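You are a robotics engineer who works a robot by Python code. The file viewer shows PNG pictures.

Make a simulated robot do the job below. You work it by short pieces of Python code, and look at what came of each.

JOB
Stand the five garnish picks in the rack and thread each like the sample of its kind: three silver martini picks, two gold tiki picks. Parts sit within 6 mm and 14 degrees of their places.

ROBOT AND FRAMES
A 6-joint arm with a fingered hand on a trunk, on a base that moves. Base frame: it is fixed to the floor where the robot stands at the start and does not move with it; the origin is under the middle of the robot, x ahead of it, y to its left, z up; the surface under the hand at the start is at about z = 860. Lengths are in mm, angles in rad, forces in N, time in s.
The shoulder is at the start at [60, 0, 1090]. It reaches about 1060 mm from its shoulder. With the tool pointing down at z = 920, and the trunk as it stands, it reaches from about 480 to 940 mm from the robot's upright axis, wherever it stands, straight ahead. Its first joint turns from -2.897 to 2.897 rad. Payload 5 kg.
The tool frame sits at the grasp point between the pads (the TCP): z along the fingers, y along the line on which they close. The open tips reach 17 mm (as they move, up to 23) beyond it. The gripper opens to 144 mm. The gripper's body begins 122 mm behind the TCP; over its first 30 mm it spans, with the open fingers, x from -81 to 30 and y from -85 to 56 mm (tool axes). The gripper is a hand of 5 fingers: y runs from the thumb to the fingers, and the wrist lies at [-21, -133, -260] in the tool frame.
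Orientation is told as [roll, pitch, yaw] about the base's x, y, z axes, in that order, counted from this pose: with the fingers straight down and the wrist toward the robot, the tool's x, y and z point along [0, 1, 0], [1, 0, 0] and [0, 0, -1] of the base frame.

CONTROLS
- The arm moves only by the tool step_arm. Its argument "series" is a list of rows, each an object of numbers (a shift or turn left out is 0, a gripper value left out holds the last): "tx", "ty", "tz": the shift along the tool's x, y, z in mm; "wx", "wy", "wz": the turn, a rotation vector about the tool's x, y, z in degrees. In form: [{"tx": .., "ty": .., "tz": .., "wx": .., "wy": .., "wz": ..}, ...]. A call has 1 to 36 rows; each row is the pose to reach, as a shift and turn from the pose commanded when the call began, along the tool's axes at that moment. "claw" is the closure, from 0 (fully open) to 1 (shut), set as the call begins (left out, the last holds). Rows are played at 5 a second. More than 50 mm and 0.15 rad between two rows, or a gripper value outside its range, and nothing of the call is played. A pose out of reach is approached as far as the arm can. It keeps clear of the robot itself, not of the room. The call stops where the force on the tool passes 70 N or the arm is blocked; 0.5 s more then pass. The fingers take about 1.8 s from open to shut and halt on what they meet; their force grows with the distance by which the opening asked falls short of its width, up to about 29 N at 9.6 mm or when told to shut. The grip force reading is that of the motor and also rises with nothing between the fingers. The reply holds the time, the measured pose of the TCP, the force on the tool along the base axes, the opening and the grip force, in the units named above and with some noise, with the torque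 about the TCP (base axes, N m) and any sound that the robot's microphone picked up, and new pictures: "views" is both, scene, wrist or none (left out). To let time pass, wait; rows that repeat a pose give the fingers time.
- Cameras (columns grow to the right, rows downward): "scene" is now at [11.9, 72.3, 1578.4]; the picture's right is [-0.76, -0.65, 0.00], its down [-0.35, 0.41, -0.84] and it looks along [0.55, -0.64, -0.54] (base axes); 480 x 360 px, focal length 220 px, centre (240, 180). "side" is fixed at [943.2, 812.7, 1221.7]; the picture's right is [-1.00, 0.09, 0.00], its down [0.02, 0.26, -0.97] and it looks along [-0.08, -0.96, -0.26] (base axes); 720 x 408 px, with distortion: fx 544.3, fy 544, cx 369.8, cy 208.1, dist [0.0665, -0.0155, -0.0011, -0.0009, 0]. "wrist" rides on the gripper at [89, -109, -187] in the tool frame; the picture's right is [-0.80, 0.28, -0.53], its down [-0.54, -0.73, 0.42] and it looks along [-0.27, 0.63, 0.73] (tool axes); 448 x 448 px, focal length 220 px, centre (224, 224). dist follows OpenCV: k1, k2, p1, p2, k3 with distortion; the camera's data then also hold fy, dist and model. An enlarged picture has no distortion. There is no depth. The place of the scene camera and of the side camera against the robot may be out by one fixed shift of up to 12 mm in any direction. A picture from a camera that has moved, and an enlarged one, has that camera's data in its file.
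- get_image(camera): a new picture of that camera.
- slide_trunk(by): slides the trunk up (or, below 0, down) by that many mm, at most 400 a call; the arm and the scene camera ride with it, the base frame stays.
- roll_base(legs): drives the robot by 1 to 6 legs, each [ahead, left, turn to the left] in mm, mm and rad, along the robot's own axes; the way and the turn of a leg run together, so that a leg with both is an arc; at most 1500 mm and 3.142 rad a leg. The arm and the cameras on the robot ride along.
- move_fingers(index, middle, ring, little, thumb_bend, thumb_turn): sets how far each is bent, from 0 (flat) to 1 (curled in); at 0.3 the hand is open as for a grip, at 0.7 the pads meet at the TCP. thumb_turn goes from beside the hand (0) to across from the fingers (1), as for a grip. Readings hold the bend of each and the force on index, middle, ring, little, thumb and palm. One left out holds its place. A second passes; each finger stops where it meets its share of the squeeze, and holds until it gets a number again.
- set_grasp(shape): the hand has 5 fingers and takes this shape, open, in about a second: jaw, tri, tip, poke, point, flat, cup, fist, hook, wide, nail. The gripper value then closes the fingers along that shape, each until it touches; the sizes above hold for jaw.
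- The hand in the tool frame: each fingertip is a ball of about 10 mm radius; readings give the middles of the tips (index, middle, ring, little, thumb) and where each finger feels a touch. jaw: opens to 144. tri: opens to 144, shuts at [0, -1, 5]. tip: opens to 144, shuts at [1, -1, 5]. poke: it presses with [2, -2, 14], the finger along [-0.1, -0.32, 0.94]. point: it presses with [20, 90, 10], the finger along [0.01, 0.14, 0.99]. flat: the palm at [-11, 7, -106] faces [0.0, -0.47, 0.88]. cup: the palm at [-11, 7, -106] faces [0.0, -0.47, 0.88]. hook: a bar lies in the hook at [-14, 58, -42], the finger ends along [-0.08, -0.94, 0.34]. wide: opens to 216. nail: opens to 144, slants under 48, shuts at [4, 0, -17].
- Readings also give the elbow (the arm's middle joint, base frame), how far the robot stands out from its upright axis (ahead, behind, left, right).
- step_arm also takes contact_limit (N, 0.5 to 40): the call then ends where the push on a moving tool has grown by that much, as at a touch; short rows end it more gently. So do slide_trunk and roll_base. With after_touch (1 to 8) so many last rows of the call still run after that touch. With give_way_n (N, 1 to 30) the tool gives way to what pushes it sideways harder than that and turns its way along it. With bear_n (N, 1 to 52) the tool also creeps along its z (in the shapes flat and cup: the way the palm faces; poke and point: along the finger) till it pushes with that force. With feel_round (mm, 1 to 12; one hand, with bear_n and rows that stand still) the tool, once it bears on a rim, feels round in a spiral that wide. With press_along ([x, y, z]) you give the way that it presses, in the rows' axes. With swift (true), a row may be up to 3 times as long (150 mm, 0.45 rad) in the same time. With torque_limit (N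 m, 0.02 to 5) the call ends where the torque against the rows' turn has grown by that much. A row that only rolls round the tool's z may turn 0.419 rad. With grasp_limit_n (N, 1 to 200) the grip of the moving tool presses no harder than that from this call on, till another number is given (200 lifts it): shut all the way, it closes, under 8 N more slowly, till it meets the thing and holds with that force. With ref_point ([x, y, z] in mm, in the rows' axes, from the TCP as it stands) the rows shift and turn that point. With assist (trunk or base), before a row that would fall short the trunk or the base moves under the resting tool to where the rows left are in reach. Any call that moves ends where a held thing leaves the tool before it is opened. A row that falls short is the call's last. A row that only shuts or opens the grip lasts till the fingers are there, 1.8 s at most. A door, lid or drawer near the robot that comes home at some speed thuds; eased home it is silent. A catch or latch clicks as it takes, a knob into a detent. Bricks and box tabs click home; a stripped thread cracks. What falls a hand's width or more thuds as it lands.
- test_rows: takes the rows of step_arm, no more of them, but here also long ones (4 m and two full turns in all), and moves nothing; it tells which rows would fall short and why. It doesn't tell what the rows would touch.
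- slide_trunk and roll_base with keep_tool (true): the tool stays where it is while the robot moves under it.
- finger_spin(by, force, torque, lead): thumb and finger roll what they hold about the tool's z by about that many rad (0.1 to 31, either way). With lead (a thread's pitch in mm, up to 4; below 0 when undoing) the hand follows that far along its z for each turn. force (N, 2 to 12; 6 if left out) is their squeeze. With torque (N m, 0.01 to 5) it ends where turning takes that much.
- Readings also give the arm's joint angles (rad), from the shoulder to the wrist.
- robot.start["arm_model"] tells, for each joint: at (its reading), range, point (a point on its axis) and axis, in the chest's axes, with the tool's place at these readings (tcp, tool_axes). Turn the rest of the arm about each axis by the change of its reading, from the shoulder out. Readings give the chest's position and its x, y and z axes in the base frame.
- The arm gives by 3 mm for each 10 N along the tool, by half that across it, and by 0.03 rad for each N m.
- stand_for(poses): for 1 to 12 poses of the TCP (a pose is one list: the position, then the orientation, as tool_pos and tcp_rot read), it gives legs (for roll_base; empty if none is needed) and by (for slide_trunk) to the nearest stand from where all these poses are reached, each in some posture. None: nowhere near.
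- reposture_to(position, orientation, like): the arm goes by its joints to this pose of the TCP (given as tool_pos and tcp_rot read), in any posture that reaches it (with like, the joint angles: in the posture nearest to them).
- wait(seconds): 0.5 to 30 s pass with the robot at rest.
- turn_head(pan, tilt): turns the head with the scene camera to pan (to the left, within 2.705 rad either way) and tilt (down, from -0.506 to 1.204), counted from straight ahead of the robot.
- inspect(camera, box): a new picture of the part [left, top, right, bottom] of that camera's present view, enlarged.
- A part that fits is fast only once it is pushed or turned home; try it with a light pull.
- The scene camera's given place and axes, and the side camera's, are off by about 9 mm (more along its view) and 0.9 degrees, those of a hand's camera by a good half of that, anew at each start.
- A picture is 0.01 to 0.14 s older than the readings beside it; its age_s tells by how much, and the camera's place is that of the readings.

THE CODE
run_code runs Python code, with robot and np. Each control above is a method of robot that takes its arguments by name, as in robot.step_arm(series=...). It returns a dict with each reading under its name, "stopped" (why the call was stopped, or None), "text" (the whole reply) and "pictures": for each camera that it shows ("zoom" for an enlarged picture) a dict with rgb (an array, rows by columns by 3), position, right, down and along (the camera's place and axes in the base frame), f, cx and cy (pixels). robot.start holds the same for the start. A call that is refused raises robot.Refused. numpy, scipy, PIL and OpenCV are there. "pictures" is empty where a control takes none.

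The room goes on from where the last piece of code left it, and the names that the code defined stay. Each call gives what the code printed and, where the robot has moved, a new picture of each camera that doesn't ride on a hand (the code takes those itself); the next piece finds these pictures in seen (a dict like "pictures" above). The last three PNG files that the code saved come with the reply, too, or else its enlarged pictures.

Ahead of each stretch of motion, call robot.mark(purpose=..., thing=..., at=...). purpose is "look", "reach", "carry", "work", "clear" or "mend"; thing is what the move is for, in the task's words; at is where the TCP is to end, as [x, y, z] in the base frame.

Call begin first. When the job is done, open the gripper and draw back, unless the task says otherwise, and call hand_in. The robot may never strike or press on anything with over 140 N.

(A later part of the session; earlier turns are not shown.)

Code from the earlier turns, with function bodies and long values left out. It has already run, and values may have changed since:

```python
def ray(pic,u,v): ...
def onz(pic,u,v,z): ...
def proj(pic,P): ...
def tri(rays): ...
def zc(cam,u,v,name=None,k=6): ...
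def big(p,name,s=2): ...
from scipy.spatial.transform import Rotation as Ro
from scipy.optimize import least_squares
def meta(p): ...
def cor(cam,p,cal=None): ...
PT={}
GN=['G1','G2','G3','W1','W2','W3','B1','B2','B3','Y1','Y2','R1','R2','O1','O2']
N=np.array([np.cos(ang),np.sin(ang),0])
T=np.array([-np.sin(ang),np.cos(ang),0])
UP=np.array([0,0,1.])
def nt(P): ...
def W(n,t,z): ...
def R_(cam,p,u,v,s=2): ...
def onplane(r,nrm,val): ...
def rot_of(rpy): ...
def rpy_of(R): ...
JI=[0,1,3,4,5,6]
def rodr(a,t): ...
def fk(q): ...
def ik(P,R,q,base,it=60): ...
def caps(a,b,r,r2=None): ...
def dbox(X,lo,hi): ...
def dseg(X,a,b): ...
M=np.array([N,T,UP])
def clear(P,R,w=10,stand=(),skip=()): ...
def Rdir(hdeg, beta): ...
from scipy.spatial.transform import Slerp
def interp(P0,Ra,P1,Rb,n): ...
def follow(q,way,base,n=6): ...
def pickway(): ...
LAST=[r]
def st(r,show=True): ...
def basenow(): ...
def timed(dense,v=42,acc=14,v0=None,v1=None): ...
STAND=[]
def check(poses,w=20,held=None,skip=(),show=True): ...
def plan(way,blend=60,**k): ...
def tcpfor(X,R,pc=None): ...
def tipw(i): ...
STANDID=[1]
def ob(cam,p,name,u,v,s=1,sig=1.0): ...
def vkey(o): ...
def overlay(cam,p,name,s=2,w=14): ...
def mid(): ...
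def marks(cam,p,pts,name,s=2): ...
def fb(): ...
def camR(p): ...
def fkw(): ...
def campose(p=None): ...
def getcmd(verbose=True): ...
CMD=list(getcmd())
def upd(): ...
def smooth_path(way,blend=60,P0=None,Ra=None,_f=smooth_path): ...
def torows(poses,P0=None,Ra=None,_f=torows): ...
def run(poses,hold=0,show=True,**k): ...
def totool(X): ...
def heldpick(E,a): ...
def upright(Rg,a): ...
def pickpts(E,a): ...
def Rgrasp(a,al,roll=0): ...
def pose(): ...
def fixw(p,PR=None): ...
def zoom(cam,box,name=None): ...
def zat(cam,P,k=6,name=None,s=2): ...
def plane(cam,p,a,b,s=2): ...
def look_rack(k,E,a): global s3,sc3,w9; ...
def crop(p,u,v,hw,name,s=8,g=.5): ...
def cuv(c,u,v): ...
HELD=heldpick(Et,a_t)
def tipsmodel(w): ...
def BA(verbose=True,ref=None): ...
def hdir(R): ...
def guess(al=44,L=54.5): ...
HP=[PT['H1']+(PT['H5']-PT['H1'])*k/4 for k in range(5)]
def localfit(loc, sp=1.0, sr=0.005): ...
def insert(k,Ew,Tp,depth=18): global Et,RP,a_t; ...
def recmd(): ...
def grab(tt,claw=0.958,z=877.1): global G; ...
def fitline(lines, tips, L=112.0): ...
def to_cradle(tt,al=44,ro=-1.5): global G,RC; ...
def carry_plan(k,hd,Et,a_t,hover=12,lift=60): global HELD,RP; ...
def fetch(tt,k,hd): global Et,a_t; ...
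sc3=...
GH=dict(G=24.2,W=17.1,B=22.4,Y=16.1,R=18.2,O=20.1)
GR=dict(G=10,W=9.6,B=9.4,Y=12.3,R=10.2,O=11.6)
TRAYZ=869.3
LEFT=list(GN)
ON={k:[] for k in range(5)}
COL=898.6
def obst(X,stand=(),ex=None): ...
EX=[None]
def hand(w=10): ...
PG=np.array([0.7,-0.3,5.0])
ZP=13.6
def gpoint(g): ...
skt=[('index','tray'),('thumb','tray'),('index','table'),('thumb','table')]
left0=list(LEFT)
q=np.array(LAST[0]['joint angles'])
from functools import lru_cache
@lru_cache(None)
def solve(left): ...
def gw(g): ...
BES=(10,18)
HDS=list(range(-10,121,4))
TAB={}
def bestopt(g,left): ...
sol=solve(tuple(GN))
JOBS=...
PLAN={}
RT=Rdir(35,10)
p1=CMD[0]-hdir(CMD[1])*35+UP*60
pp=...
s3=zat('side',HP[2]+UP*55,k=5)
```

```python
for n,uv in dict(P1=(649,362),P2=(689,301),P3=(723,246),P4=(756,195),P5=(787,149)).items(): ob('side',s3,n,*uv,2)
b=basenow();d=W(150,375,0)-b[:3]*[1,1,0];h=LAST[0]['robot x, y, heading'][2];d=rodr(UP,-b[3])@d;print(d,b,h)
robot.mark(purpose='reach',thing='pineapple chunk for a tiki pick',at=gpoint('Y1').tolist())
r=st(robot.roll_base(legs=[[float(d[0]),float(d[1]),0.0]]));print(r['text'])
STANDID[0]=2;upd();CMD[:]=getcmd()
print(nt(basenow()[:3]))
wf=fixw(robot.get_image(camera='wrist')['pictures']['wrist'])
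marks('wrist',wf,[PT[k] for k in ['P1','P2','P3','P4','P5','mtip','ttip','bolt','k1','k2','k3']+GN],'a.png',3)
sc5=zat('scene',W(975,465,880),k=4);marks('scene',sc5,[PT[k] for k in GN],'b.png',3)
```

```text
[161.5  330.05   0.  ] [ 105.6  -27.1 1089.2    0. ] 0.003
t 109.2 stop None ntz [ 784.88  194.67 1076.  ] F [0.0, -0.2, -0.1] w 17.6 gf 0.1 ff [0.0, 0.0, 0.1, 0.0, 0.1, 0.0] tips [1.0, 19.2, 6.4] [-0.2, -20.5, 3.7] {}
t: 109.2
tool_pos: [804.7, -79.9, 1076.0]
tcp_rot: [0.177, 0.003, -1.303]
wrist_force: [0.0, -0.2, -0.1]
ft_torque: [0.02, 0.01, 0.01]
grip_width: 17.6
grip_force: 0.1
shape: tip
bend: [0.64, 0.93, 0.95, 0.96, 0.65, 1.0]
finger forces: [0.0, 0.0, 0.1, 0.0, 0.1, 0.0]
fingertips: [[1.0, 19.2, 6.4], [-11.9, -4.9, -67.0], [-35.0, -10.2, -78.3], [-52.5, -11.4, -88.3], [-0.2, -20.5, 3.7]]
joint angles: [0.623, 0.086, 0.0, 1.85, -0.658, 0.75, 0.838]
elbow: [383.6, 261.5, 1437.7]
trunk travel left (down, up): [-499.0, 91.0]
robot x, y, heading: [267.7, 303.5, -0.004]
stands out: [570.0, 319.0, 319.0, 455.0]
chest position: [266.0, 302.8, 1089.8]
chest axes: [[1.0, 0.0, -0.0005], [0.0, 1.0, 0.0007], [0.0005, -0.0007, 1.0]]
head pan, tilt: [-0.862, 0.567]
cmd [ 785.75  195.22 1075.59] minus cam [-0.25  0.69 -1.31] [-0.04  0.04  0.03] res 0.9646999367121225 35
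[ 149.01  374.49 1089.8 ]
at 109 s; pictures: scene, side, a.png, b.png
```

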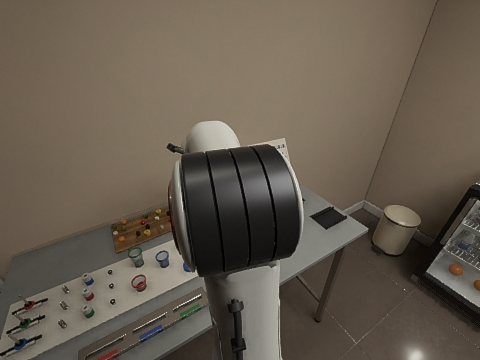

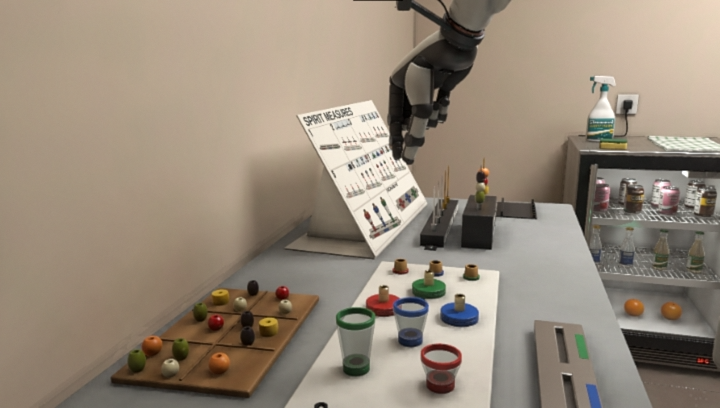

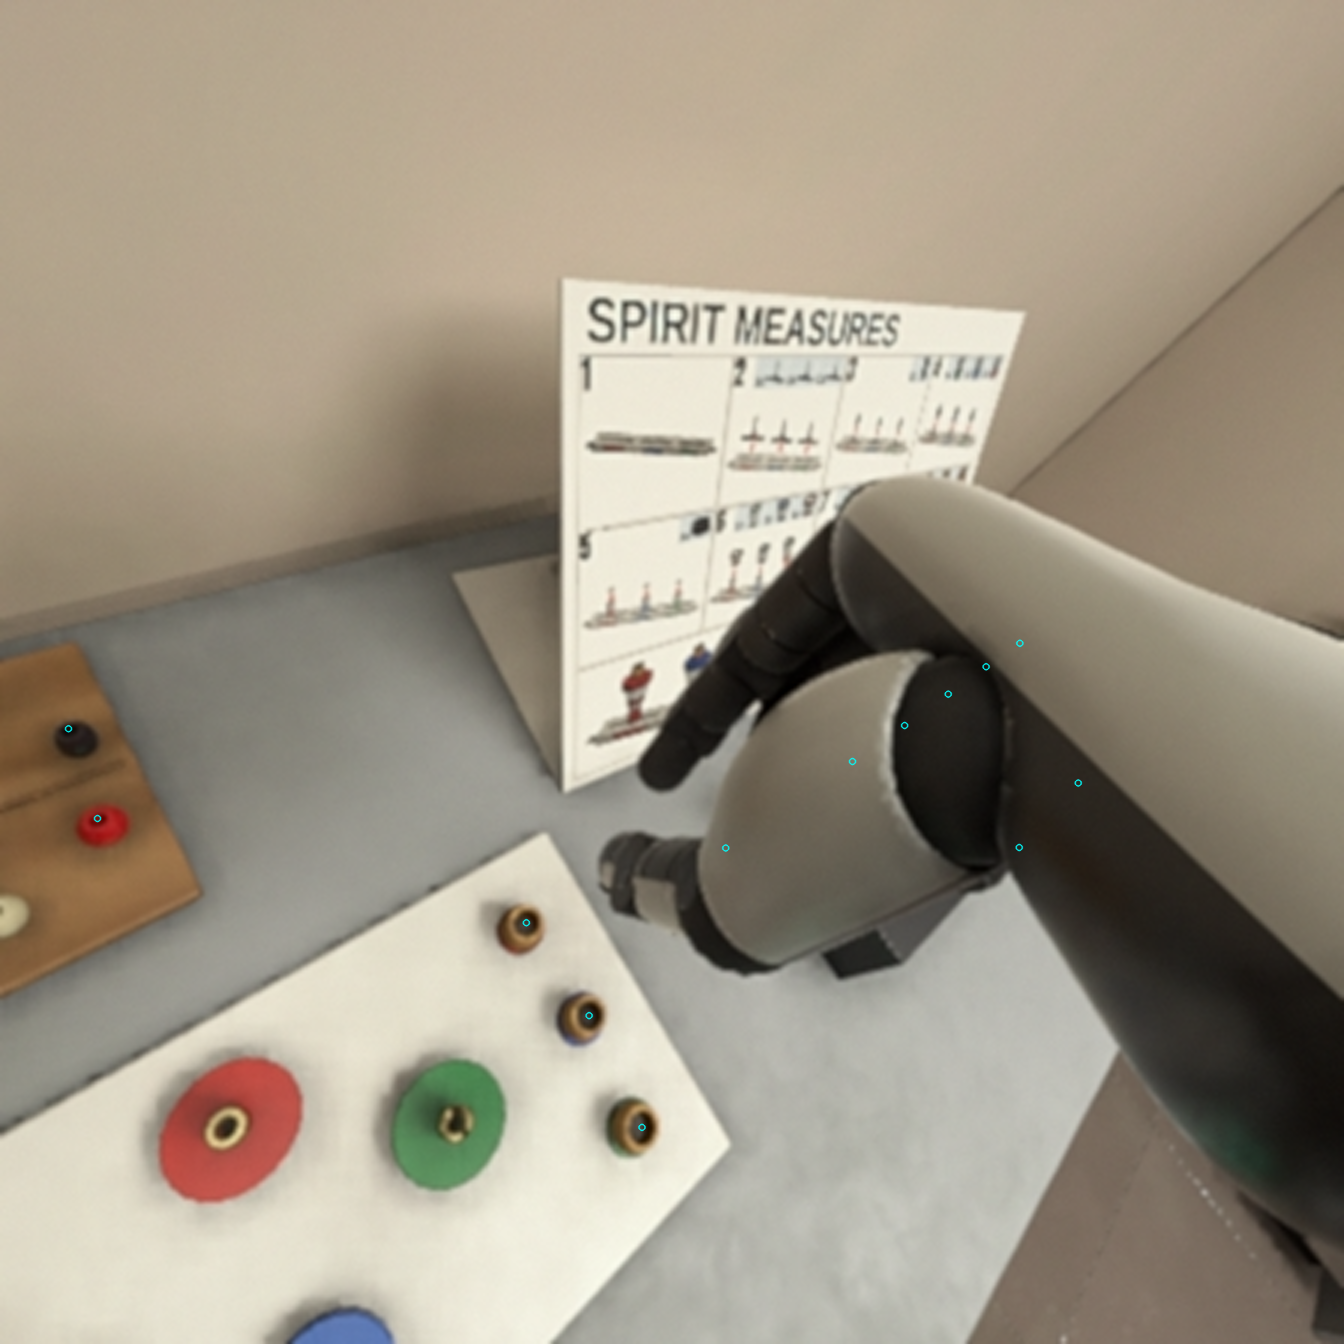

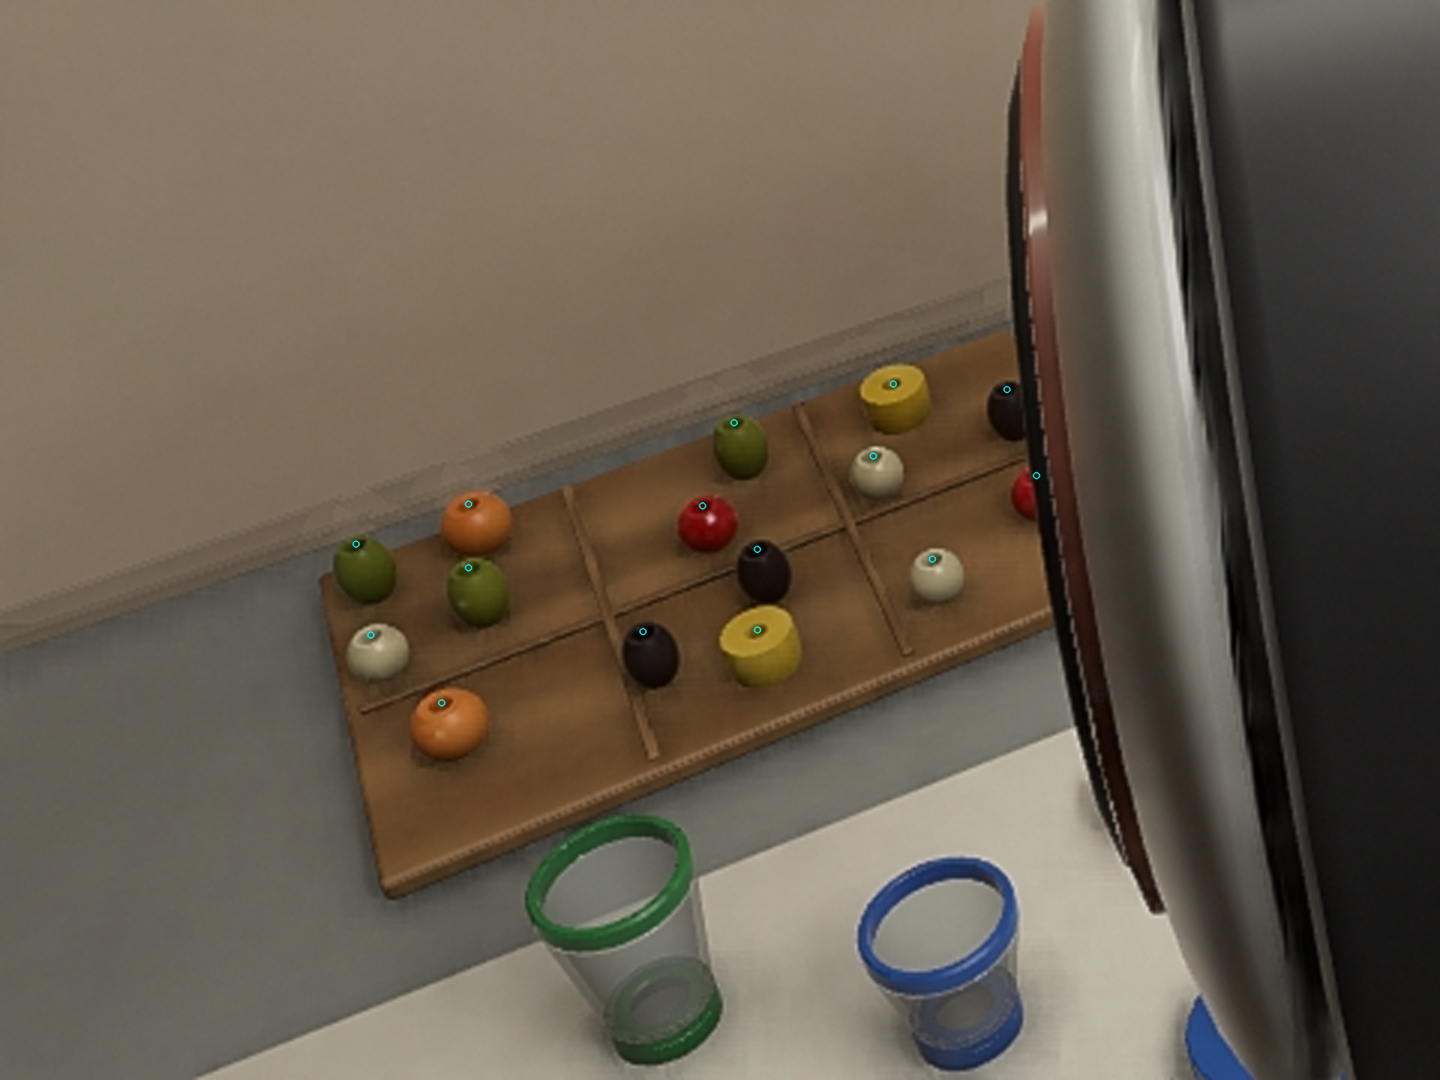

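```python
def claw_for(w_): return round(1-w_/153.,3)
def check(poses,w=20,held=None,skip=(),show=True,i0=0):
    q=np.array(LAST[0]['joint angles']);base=basenow();cl=[];em=0;sm=1e9;dj=0;hc=[(99,)]
    for i,(P,R) in enumerate(poses):
        q2,e,sv,pts=ik(P,R,q,base);dj=max(dj,np.abs(q2-q).max());q=q2;em=max(em,e);sm=min(sm,sv)
        if i<i0: continue
        cl.append(clear(P,R,w,STAND,skip)[0]+(i,))
        X=(M@np.array([pts[2]+(pts[4]-pts[2])*s for s in np.linspace(0,1,8)]+[pts[5]]).T).T
        cl.append(min((round(float(d.min()-55),1),'arm',o,i) for o,d in obst(X).items()))
        if held is not None:
            X=(M@((R@held[:,:3].T).T+P).T).T
            hc.append(min((round(float((d-held[:,3]).min()),1),o,i) for o,d in obst(X,STAND).items()))
    if show: print('rows',len(poses),'ikerr',round(em,1),'sv',int(sm),'dj',round(dj,2),'clear',sorted(cl)[:2],'held',sorted(hc)[:2])
    return min(min(cl)[0],min(hc)[0]+6),em
g='Y1';p=PLAN[g];RGs=Rdir(p['hd'],p['be']);EX[0]=None
pp=plan([(W(960,340,1010),RGs,70),(gpoint(g)+UP*70-RGs@PG,RGs,20),(gpoint(g)+UP*36-RGs@PG,RGs)],v=42,acc=12,v1=8)
cl,e=check(pp,w=gw(g))
robot.mark(purpose='reach',thing='pineapple chunk for a tiki pick',at=(gpoint(g)-RGs@PG).tolist())
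r=run(pp,claw=claw_for(gw(g)));recmd()
w9=zat('wrist',PT[g]+UP*5,k=3);marks('wrist',w9,[PT[k] for k in LEFT]+fb(),'a.png')
s3=zat('side',PT[g]+UP*12,k=5);marks('side',s3,[PT[k] for k in LEFT]+fb(),'c.png')
wf=fixw(robot.get_image(camera='wrist')['pictures']['wrist']);marks('wrist',wf,[PT[k] for k in LEFT],'b.png',2)
```

```text
rows 13 ikerr 0.0 sv 66 dj 0.13 clear [(13.6, 'index', 'wall', 10), (13.6, 'index', 'wall', 11)] held [(99,)]
t 112.3 stop None ntz [1024.53  387.64  924.4 ] F [0.0, -0.2, 0.0] w 27.3 gf 0.0 ff [0.0, 0.1, 0.0, 0.0, 0.0, 0.0] tips [-1.0, 25.5, 5.6] [-0.2, -26.1, 4.3] {}
  cam-tcp [1025.93  386.13  925.37] err [ 1.16 -0.48  1.67] [-0.06  0.03 -0.06] mid [1025.44  385.83  918.69]
drift [-0.43 -0.05  0.1 ] 0.09
at 112 s; pictures: scene, side, a.png, c.png, b.png
```

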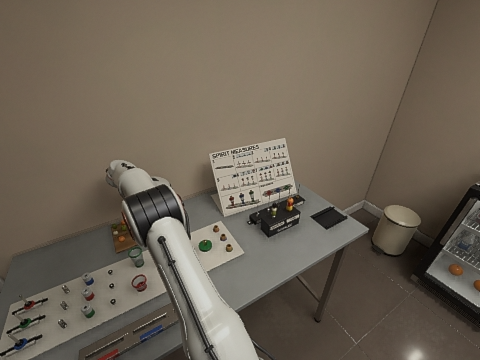

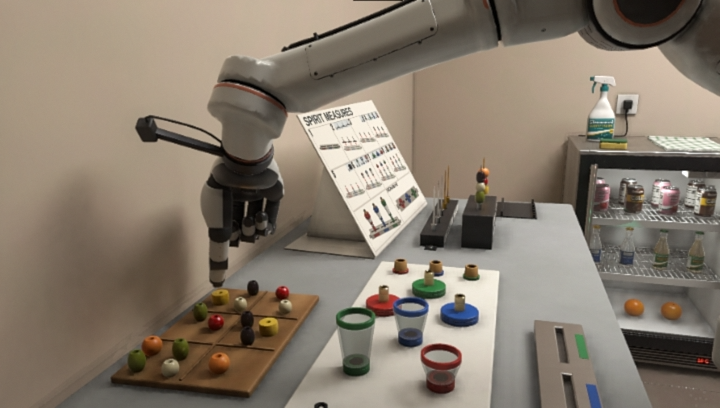

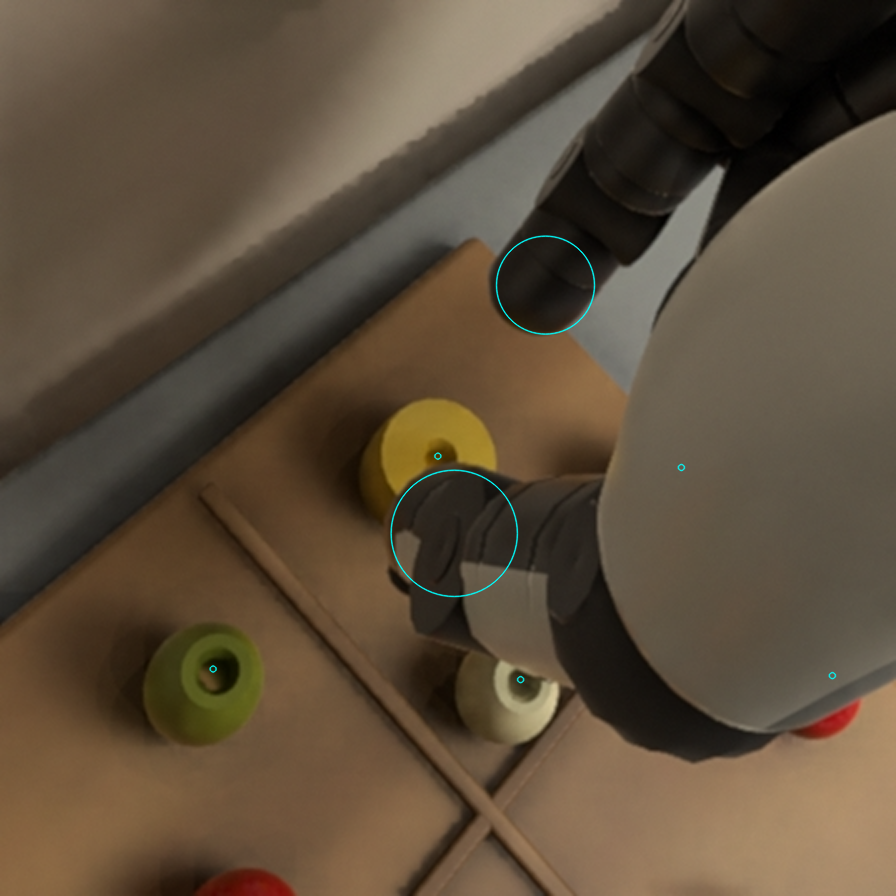

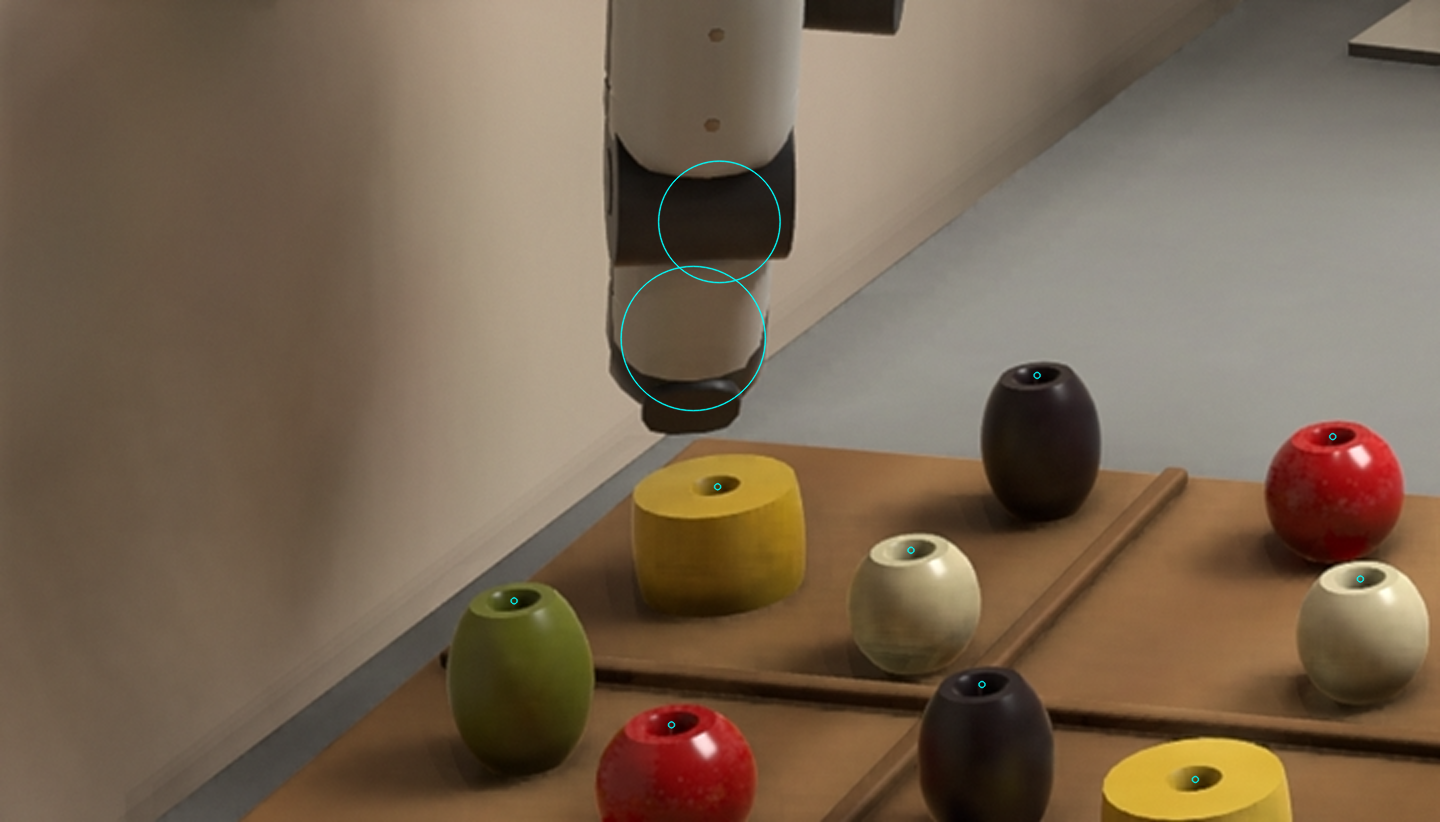

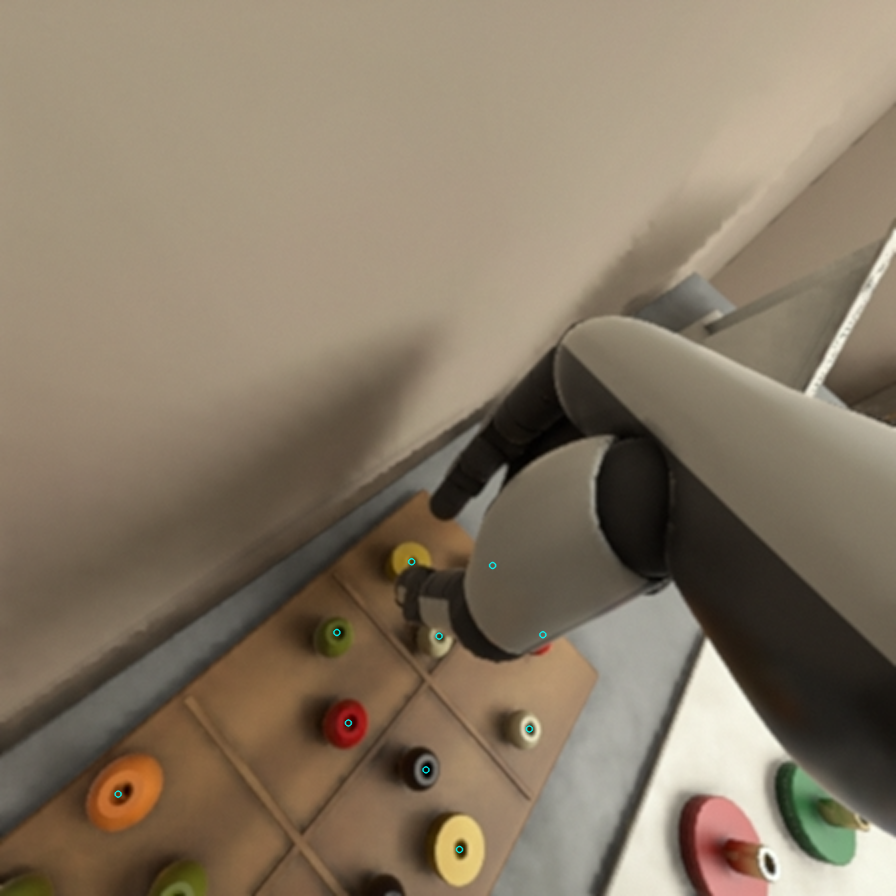

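```python
for n,uv in dict(Y1=(440,454),G3=(217,670),W2=(525,682)).items(): ob('wrist',w9,n,*uv,2,1.2)
for n,uv in dict(R1=(349,723),B2=(427,770),W3=(530,730),Y2=(460,850),O1=(123,794)).items(): ob('wrist',wf,n,*uv,2,0.6)
for n,uv in dict(G1=(357,545),O1=(470,504),G2=(469,567),W1=(372,635),O2=(443,702),R1=(703,506),G3=(735,423),Y1=(894,385),W2=(874,457),W3=(933,559),B2=(758,549),B3=(644,632),Y2=(758,632)).items(): ob('scene',sc5,n,*uv,3,1)
sd=BA(ref=2)
for n in GN+['P1','P2','P3','P4','P5']: print(n,nt(PT[n]),sd.get(n))
```

```text
side [ 4.89  1.28 17.4 ] [ 0.27 -0.05  0.54] sd [1.7  1.35 1.75]
scene [-0.65 12.16  8.5 ] [-0.01 -0.12  0.76] sd [2.14 2.14 1.91]
wrist [ 8.69 -1.56 -1.33] [-0.27 -0.36 -0.12] sd [0.5  0.47 0.71]
stands [[ 0.08  0.21 -0.45]
 [-0.22  0.4   0.42]] rms 0.34968977114328037 []
good views [0.19, 0.2, 0.43, 0.14, 0.75, 0.11]
G1 [1025.01  576.47  893.39] [0.68 0.74 0.76]
G2 [990.69 542.51 893.49] [0.62 0.71 0.74]
G3 [1023.18  445.69  893.45] [0.55 0.62 0.73]
W1 [981.24 577.03 886.46] [0.64 0.73 0.71]
W2 [984.81 403.55 886.58] [0.51 0.6  0.67]
W3 [917.33 397.55 886.51] [0.51 0.61 0.65]
B1 [990.79 350.3  891.71] [0.52 0.66 0.65]
B2 [949.11 451.27 891.67] [0.53 0.61 0.65]
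B3 [927.28 493.6  891.75] [0.57 0.66 0.66]
Y1 [1025.48  387.03  885.39] [0.54 0.63 0.67]
Y2 [914.65 459.14 885.42] [0.54 0.61 0.65]
R1 [988.56 464.49 887.52] [0.54 0.62 0.67]
R2 [940.76 353.08 887.63] [0.5  0.65 0.65]
O1 [1031.91  539.17  889.48] [0.64 0.67 0.74]
O2 [930.24 558.24 889.4 ] [0.61 0.71 0.72]
P1 [758.91   5.18 976.86] [0.53 0.82 0.36]
P2 [758.64 -54.81 976.82] [0.61 1.08 0.39]
P3 [ 758.96 -114.52  976.77] [0.63 0.91 0.37]
P4 [ 759.27 -174.45  976.86] [0.68 0.94 0.38]
P5 [ 759.34 -235.42  976.97] None
at 112 s; pictures: none, as the robot has not moved
```

```python
HP=[PT['H1']+(PT['H5']-PT['H1'])*k/4 for k in range(5)];PT['P5']=HP[4]+UP*92.2+N*.1
print([nt(h) for h in HP])
PG=np.array([0.5,-0.3,5.0]);ZP=13.0
EX[0]=g
r=run(plan([(gpoint(g)+UP*22-RGs@PG,RGs,3),(gpoint(g)-RGs@PG,RGs)],v=9,acc=5,v1=3),contact_limit=2)
w9=zat('wrist',PT[g],k=4);marks('wrist',w9,[PT[k] for k in LEFT]+fb(),'a.png')
s3=zat('side',PT[g]+UP*5,k=6);marks('side',s3,[PT[k] for k in LEFT]+fb(),'c.png')
```

```text
[array([758.76,   5.03, 884.79]), array([758.83, -54.93, 884.81]), array([ 758.9 , -114.88,  884.82]), array([ 758.98, -174.83,  884.83]), array([ 759.05, -234.78,  884.84])]
t 114.2 stop None ntz [1023.72  385.44  888.7 ] F [0.4, -0.6, 0.1] w 27.9 gf 0.0 ff [0.1, 0.0, 0.0, 0.0, 0.3, 0.1] tips [-1.0, 25.5, 5.6] [-0.2, -26.1, 4.3] {}
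  cam-tcp [1023.    383.49  888.72] err [-1.38 -2.68  1.58] [ 0.02  0.16 -0.1 ] mid [1025.05  385.38  882.12]
at 114 s; pictures: scene, side, a.png, c.png
```

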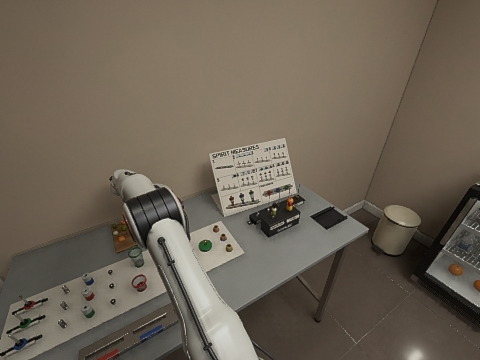

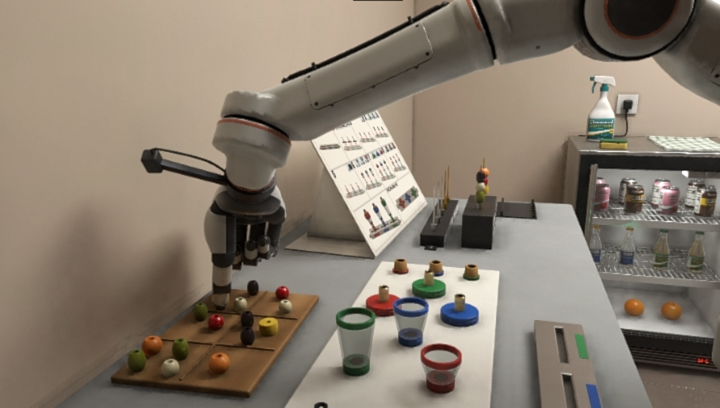

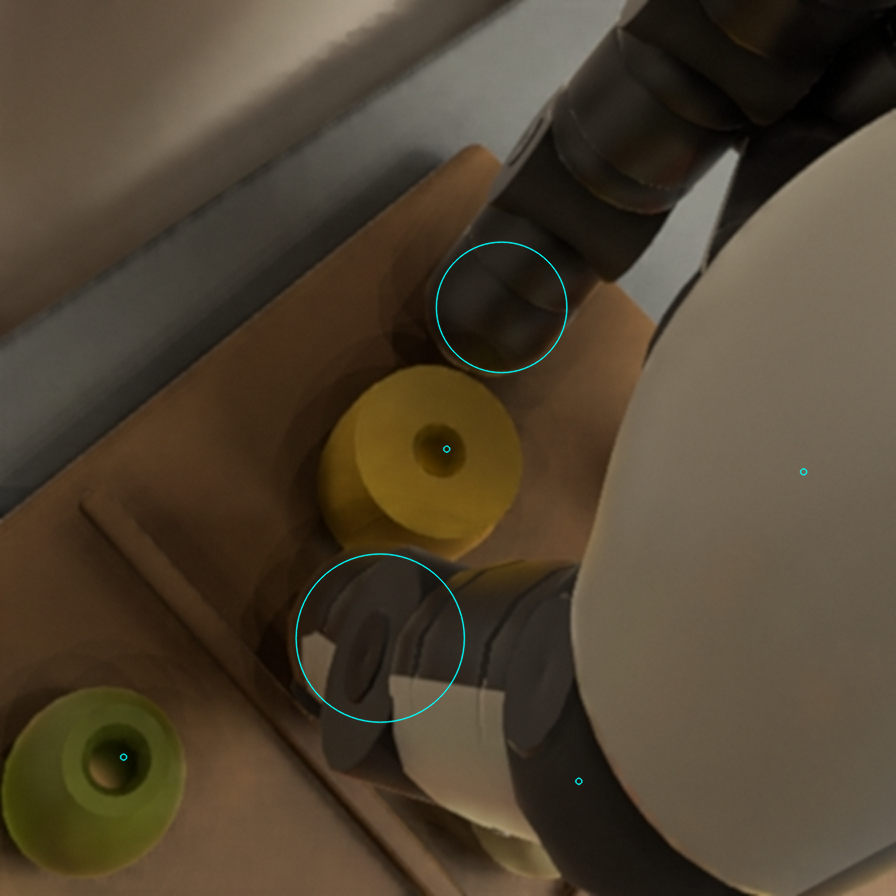

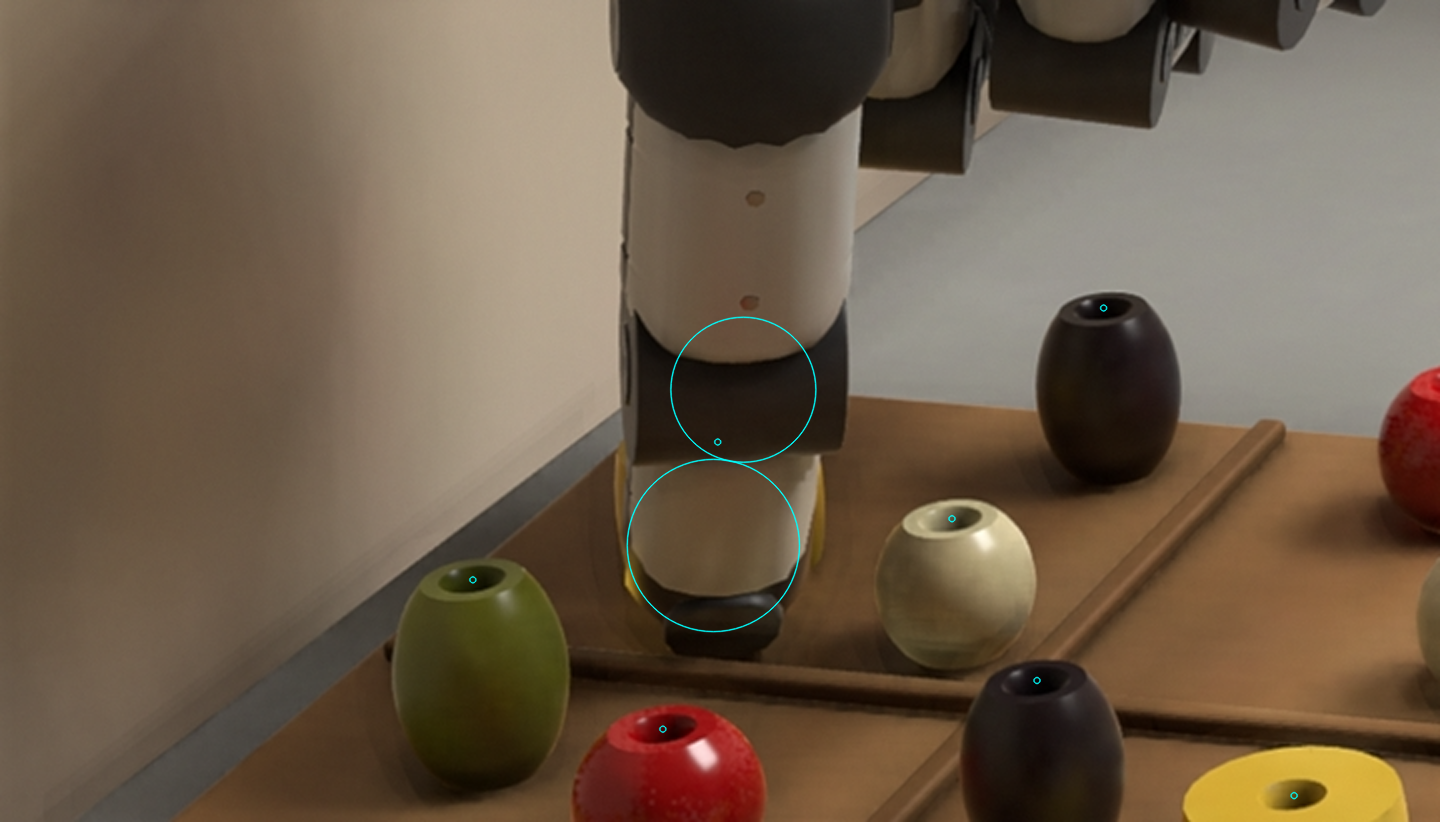

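```python
NAME=dict(Y='pineapple chunk',R='cherry',O='melon ball',G='green olive',W='onion',B='black olive')
def thing(g): return NAME[g[0]]+(' for a tiki pick' if g[0] in 'YRO' else ' for a martini pick')
def tipP(k): return PT['P%d'%(k+1)]
def close_g(lim=4,dz=0.3):
    r=run([(CMD[0]+UP*dz,CMD[1])],claw=1.0,grasp_limit_n=lim);ff=r['finger forces']
    return min(ff[0],ff[4])>1.2 and abs(ff[0]-ff[4])<1.2
def carry_g(g,hover=7):
    global RB,BOT,HELD
    p=PLAN[g];k=p['k'];RB=Rdir(p['h2'],p['be']);n0=nt(CMD[0]);tk=nt(tipP(k))[1]
    BOT=totool(PT[g]*[1,1,0]+UP*TRAYZ);f=np.array(LAST[0]['fingertips']);BOT[1]=0.5*BOT[1]+0.5*(f[0][1]*.525+f[4][1]*.475)
    HELD=np.array([np.r_[totool(PT[g]*[1,1,0]+UP*(TRAYZ+9)),10]])
    Rm=Slerp([0,1],Ro.from_matrix([CMD[1],RB]));end=tipP(k)+UP*hover-RB@BOT
    way=[(CMD[0]+UP*75-N*max(0,n0[0]-990)*.3,CMD[1],45),(W(800,150,1022),Rm(.8).as_matrix(),120),(end+UP*20+T*12,RB,22),(end,RB)]
    pp=plan(way,v=48,acc=12,v0=9,v1=8)
    if g in LEFT: LEFT.remove(g)
    cl,e=check(pp,w=2*GR[g[0]],held=HELD,skip=skt,i0=2)
    if cl<5 or e>1: print('NOT RUN');return False
    robot.mark(purpose='carry',thing=thing(g),at=(tipP(k)*[1,1,0]+UP*p['zz']-RB@PG).tolist())
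    r=run(pp);recmd();return not r['stopped']
def look_g(g):
    global w9,s3,sc3
    k=PLAN[g]['k'];P,R=pose();b=P+R@BOT;pts=[tipP(j) for j in range(5)]+[b,b+UP*GH[g[0]]]
    w9=zat('wrist',b,k=4);marks('wrist',w9,pts,'a.png')
    s3=zat('side',b,k=6);marks('side',s3,pts,'c.png')
    sc3=zat('scene',b,k=6);marks('scene',sc3,pts,'b.png',2)
if close_g() and carry_g(g): look_g(g)
```

```text
t 115.9 stop None ntz [1024.01  385.23  887.7 ] F [-0.9, -0.1, -0.6] w 21.1 gf 4.0 ff [3.5, 0.0, 0.0, 0.0, 3.6, 0.1] tips [0.4, 19.6, 6.7] [0.6, -21.5, 3.9] {'touch': [[-1.6, 10.4, 6.5], None, None, None, [2.8, -11.8, 5.1]]}
  cam-tcp [1024.2   384.12  887.72] err [-0.19 -2.04  0.29] [ 0.01  0.03 -0.11] mid [1025.7   386.71  882.23]
rows 22 ikerr 0.0 sv 69 dj 0.16 clear [(18.5, 'index', 'p4', 21), (20.1, 'index', 'p4', 20)] held [(4.2, 'p4', 21), (8.6, 'p4', 20)]
t 121.3 stop None ntz [ 757.9  -234.87 1003.7 ] F [0.5, 1.1, 0.0] w 21.1 gf 3.8 ff [3.3, 0.1, 0.1, 0.0, 3.3, 0.1] tips [0.5, 18.8, 5.1] [-0.4, -21.5, 3.7] {'touch': [[-1.1, 11.7, 6.0], None, None, None, [1.4, -12.3, 4.6]]}
  cam-tcp [ 758.32 -234.24 1004.86] err [0.29 1.32 2.68] [ 0.06 -0.09 -0.07] mid [ 758.59 -234.84  997.83]
drift [ 0.61  0.   -0.62] 0.18
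at 121 s; pictures: scene, side, a.png, c.png, b.png
```

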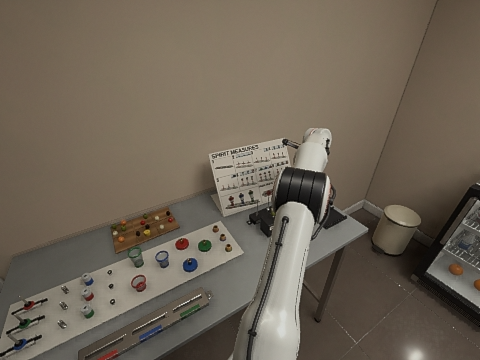

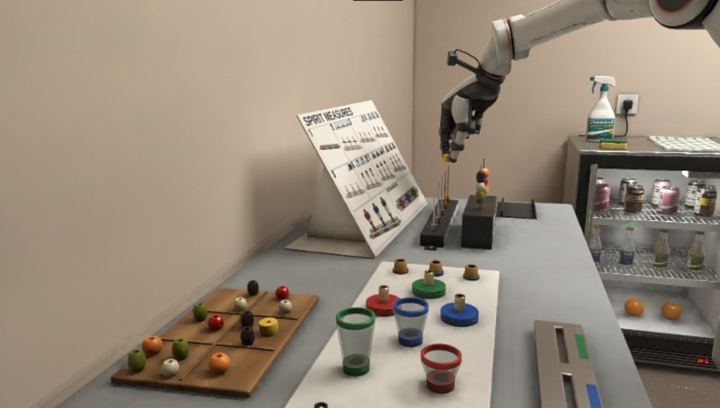

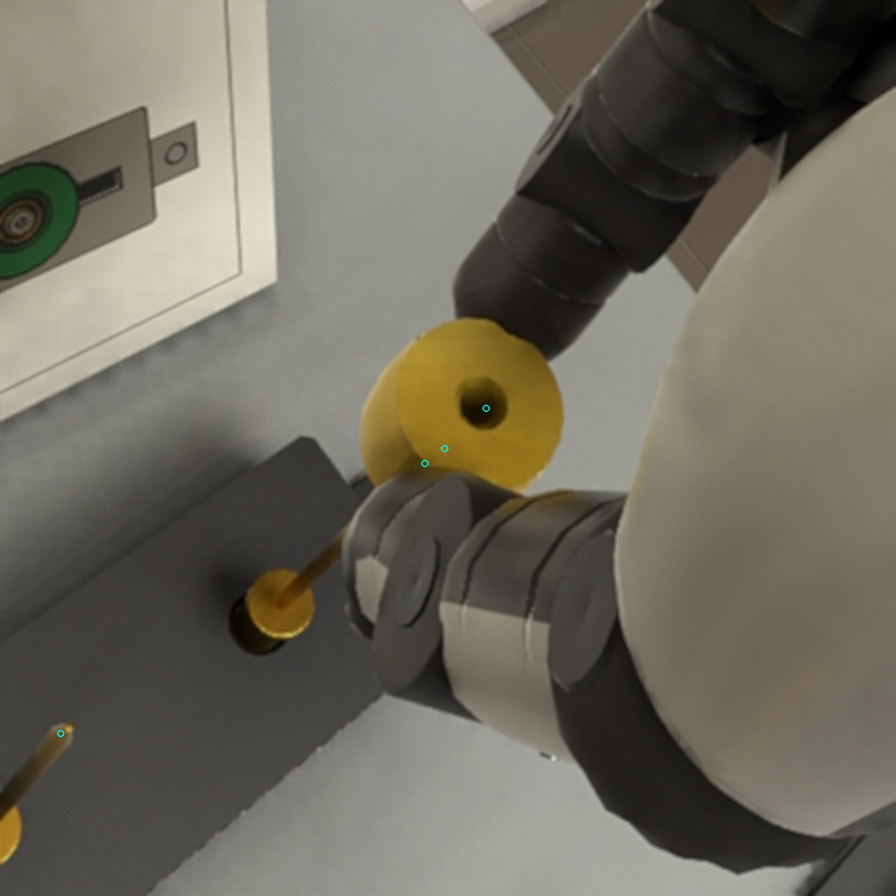

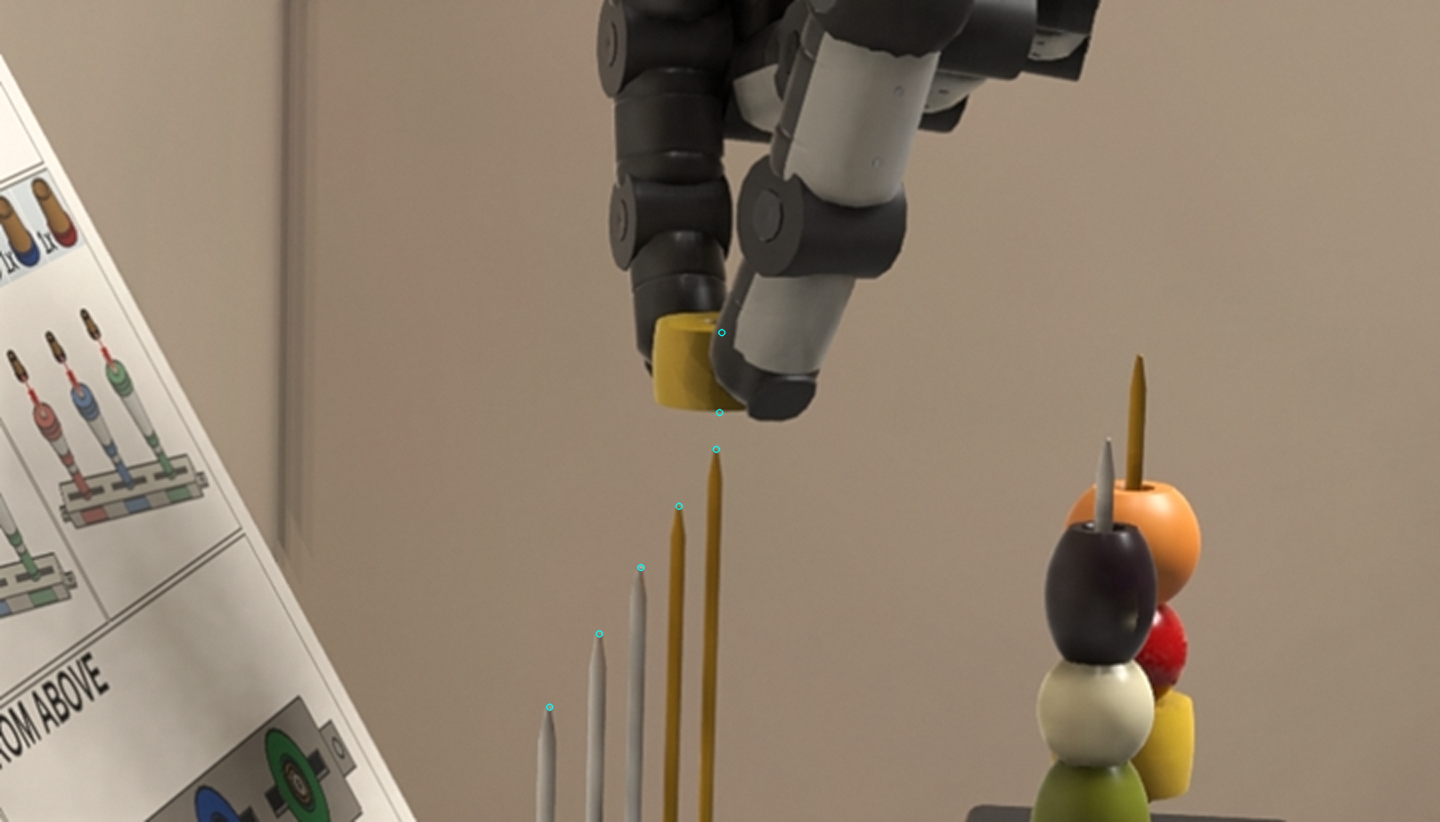

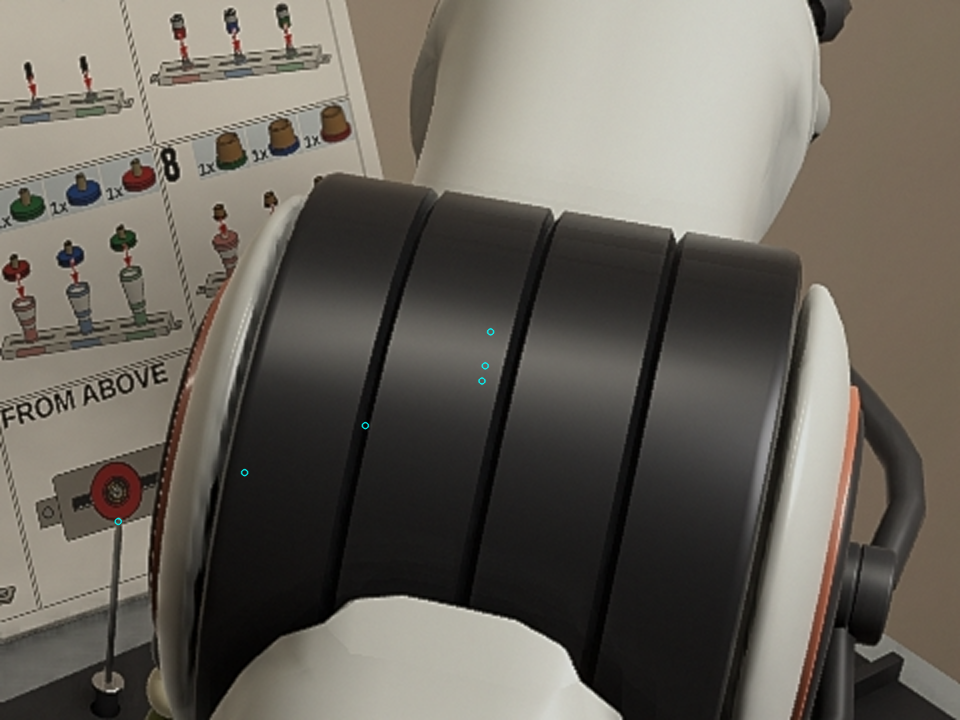

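```python
def collar(k): return HP[k]+UP*13.8
def est(g,top_w,known,side_uv=None,side_h=None,show=True):
    # world place of the held garnish's top hole: hand offset and seat in the pinch fitted together
    h=GH[g[0]];T0=BOT+CMD[1].T@UP*h
    def PR(x): return CMD[0]+x[:3],Ro.from_rotvec(x[3:6]).as_matrix()@CMD[1]
    def res(c_,X,uv,sg): d=(X-c_['position'])@c_['along'];return (proj(c_,X)-(np.array(uv)+.5)/2)/c_['f']*d/sg
    def f(x):
        P,R=PR(x);X=P+R@(T0+x[6:9]);c_=cor('wrist',fixw(w9,(P,R)))
        r=[x[:3]/1.2,x[3:6]/.003,x[6:9]/[1.5,1,.8],res(c_,X,top_w,.25)]
        for Xk,uv in known: r.append(res(c_,Xk,uv,.4))
        if side_uv is not None: r.append(res(cor('side',s3),X-UP*(h-(h if side_h is None else side_h)),side_uv,np.array([.4,.5])))
        return np.concatenate(r)
    s=least_squares(f,np.zeros(9),x_scale=[1,1,1,.003,.003,.003,1,1,1]);P,R=PR(s.x);X=P+R@(T0+s.x[6:9])-UP*h
    if show: print('hand',nt(s.x[:3]),'seat',s.x[6:9],'bottom-tip',nt(X-tipP(PLAN[g]['k'])),'res',np.round(s.fun[9:],1))
    return X
def thread(g,X,zz=None):
    p=PLAN[g];k=p['k'];d=(tipP(k)-X)*[1,1,0];gap=X[2]-tipP(k)[2];zb=(zz or p['zz'])-13.6
    P0=CMD[0]+d;drop=X[2]-max(zb,COL+sum(GH[x[0]] for x in ON[k])+1.5)
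    lean=(HP[k]-tipP(k))*[1,1,0]*min(1,(drop-gap)/92)
    dn=smooth_path([(P0-UP*max(gap-3.5,1.5),CMD[1],1.5),(P0-UP*drop+lean,CMD[1])])
    Ps=np.array([x[0] for x in dn]);dz=CMD[0][2]-Ps[:,2];zs=[];z=0;v=2.
    while z<drop-1e-6:
        vmax=3.2 if z<gap+4 else 5
        v=min(vmax,v+1.2);z=min(drop,z+v);zs.append(z)
    pp=[(np.array([np.interp(z,dz,Ps[:,i]) for i in range(3)]),CMD[1].copy()) for z in zs]
    return run(pp,contact_limit=2)
X=est(g,(483,402),[(tipP(3),(68,729)),(collar(4),(281,604))],(714,321))
r=thread(g,X)
s3=zat('side',HP[4]+UP*45,k=6);marks('side',s3,[tipP(j) for j in range(5)],'c.png')
w9=zat('wrist',mid()+UP*10,k=3);marks('wrist',w9,[tipP(j) for j in range(5)],'a.png')
```

```text
hand [0.23 1.23 1.27] seat [ 1.02  0.19 -0.69] bottom-tip [0.66 1.49 9.59] res [-0.2 -0.3 -0.   0.3  0.1  0.4  0.6  0.6]
t 125.7 stop None ntz [ 756.55 -235.24  916.2 ] F [0.1, 0.0, -0.4] w 21.1 gf 4.2 ff [3.4, 0.0, 0.0, 0.0, 3.3, 0.0] tips [0.5, 18.8, 5.1] [-0.4, -21.5, 3.7] {'touch': [[-0.2, 11.3, 5.6], None, None, None, [2.0, -12.1, 5.0]]}
  cam-tcp [ 757.63 -236.99  916.91] err [0.81 0.07 0.8 ] [ 0.13  0.11 -0.08] mid [ 757.39 -236.34  911.76]
at 126 s; pictures: scene, side, c.png, a.png
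```

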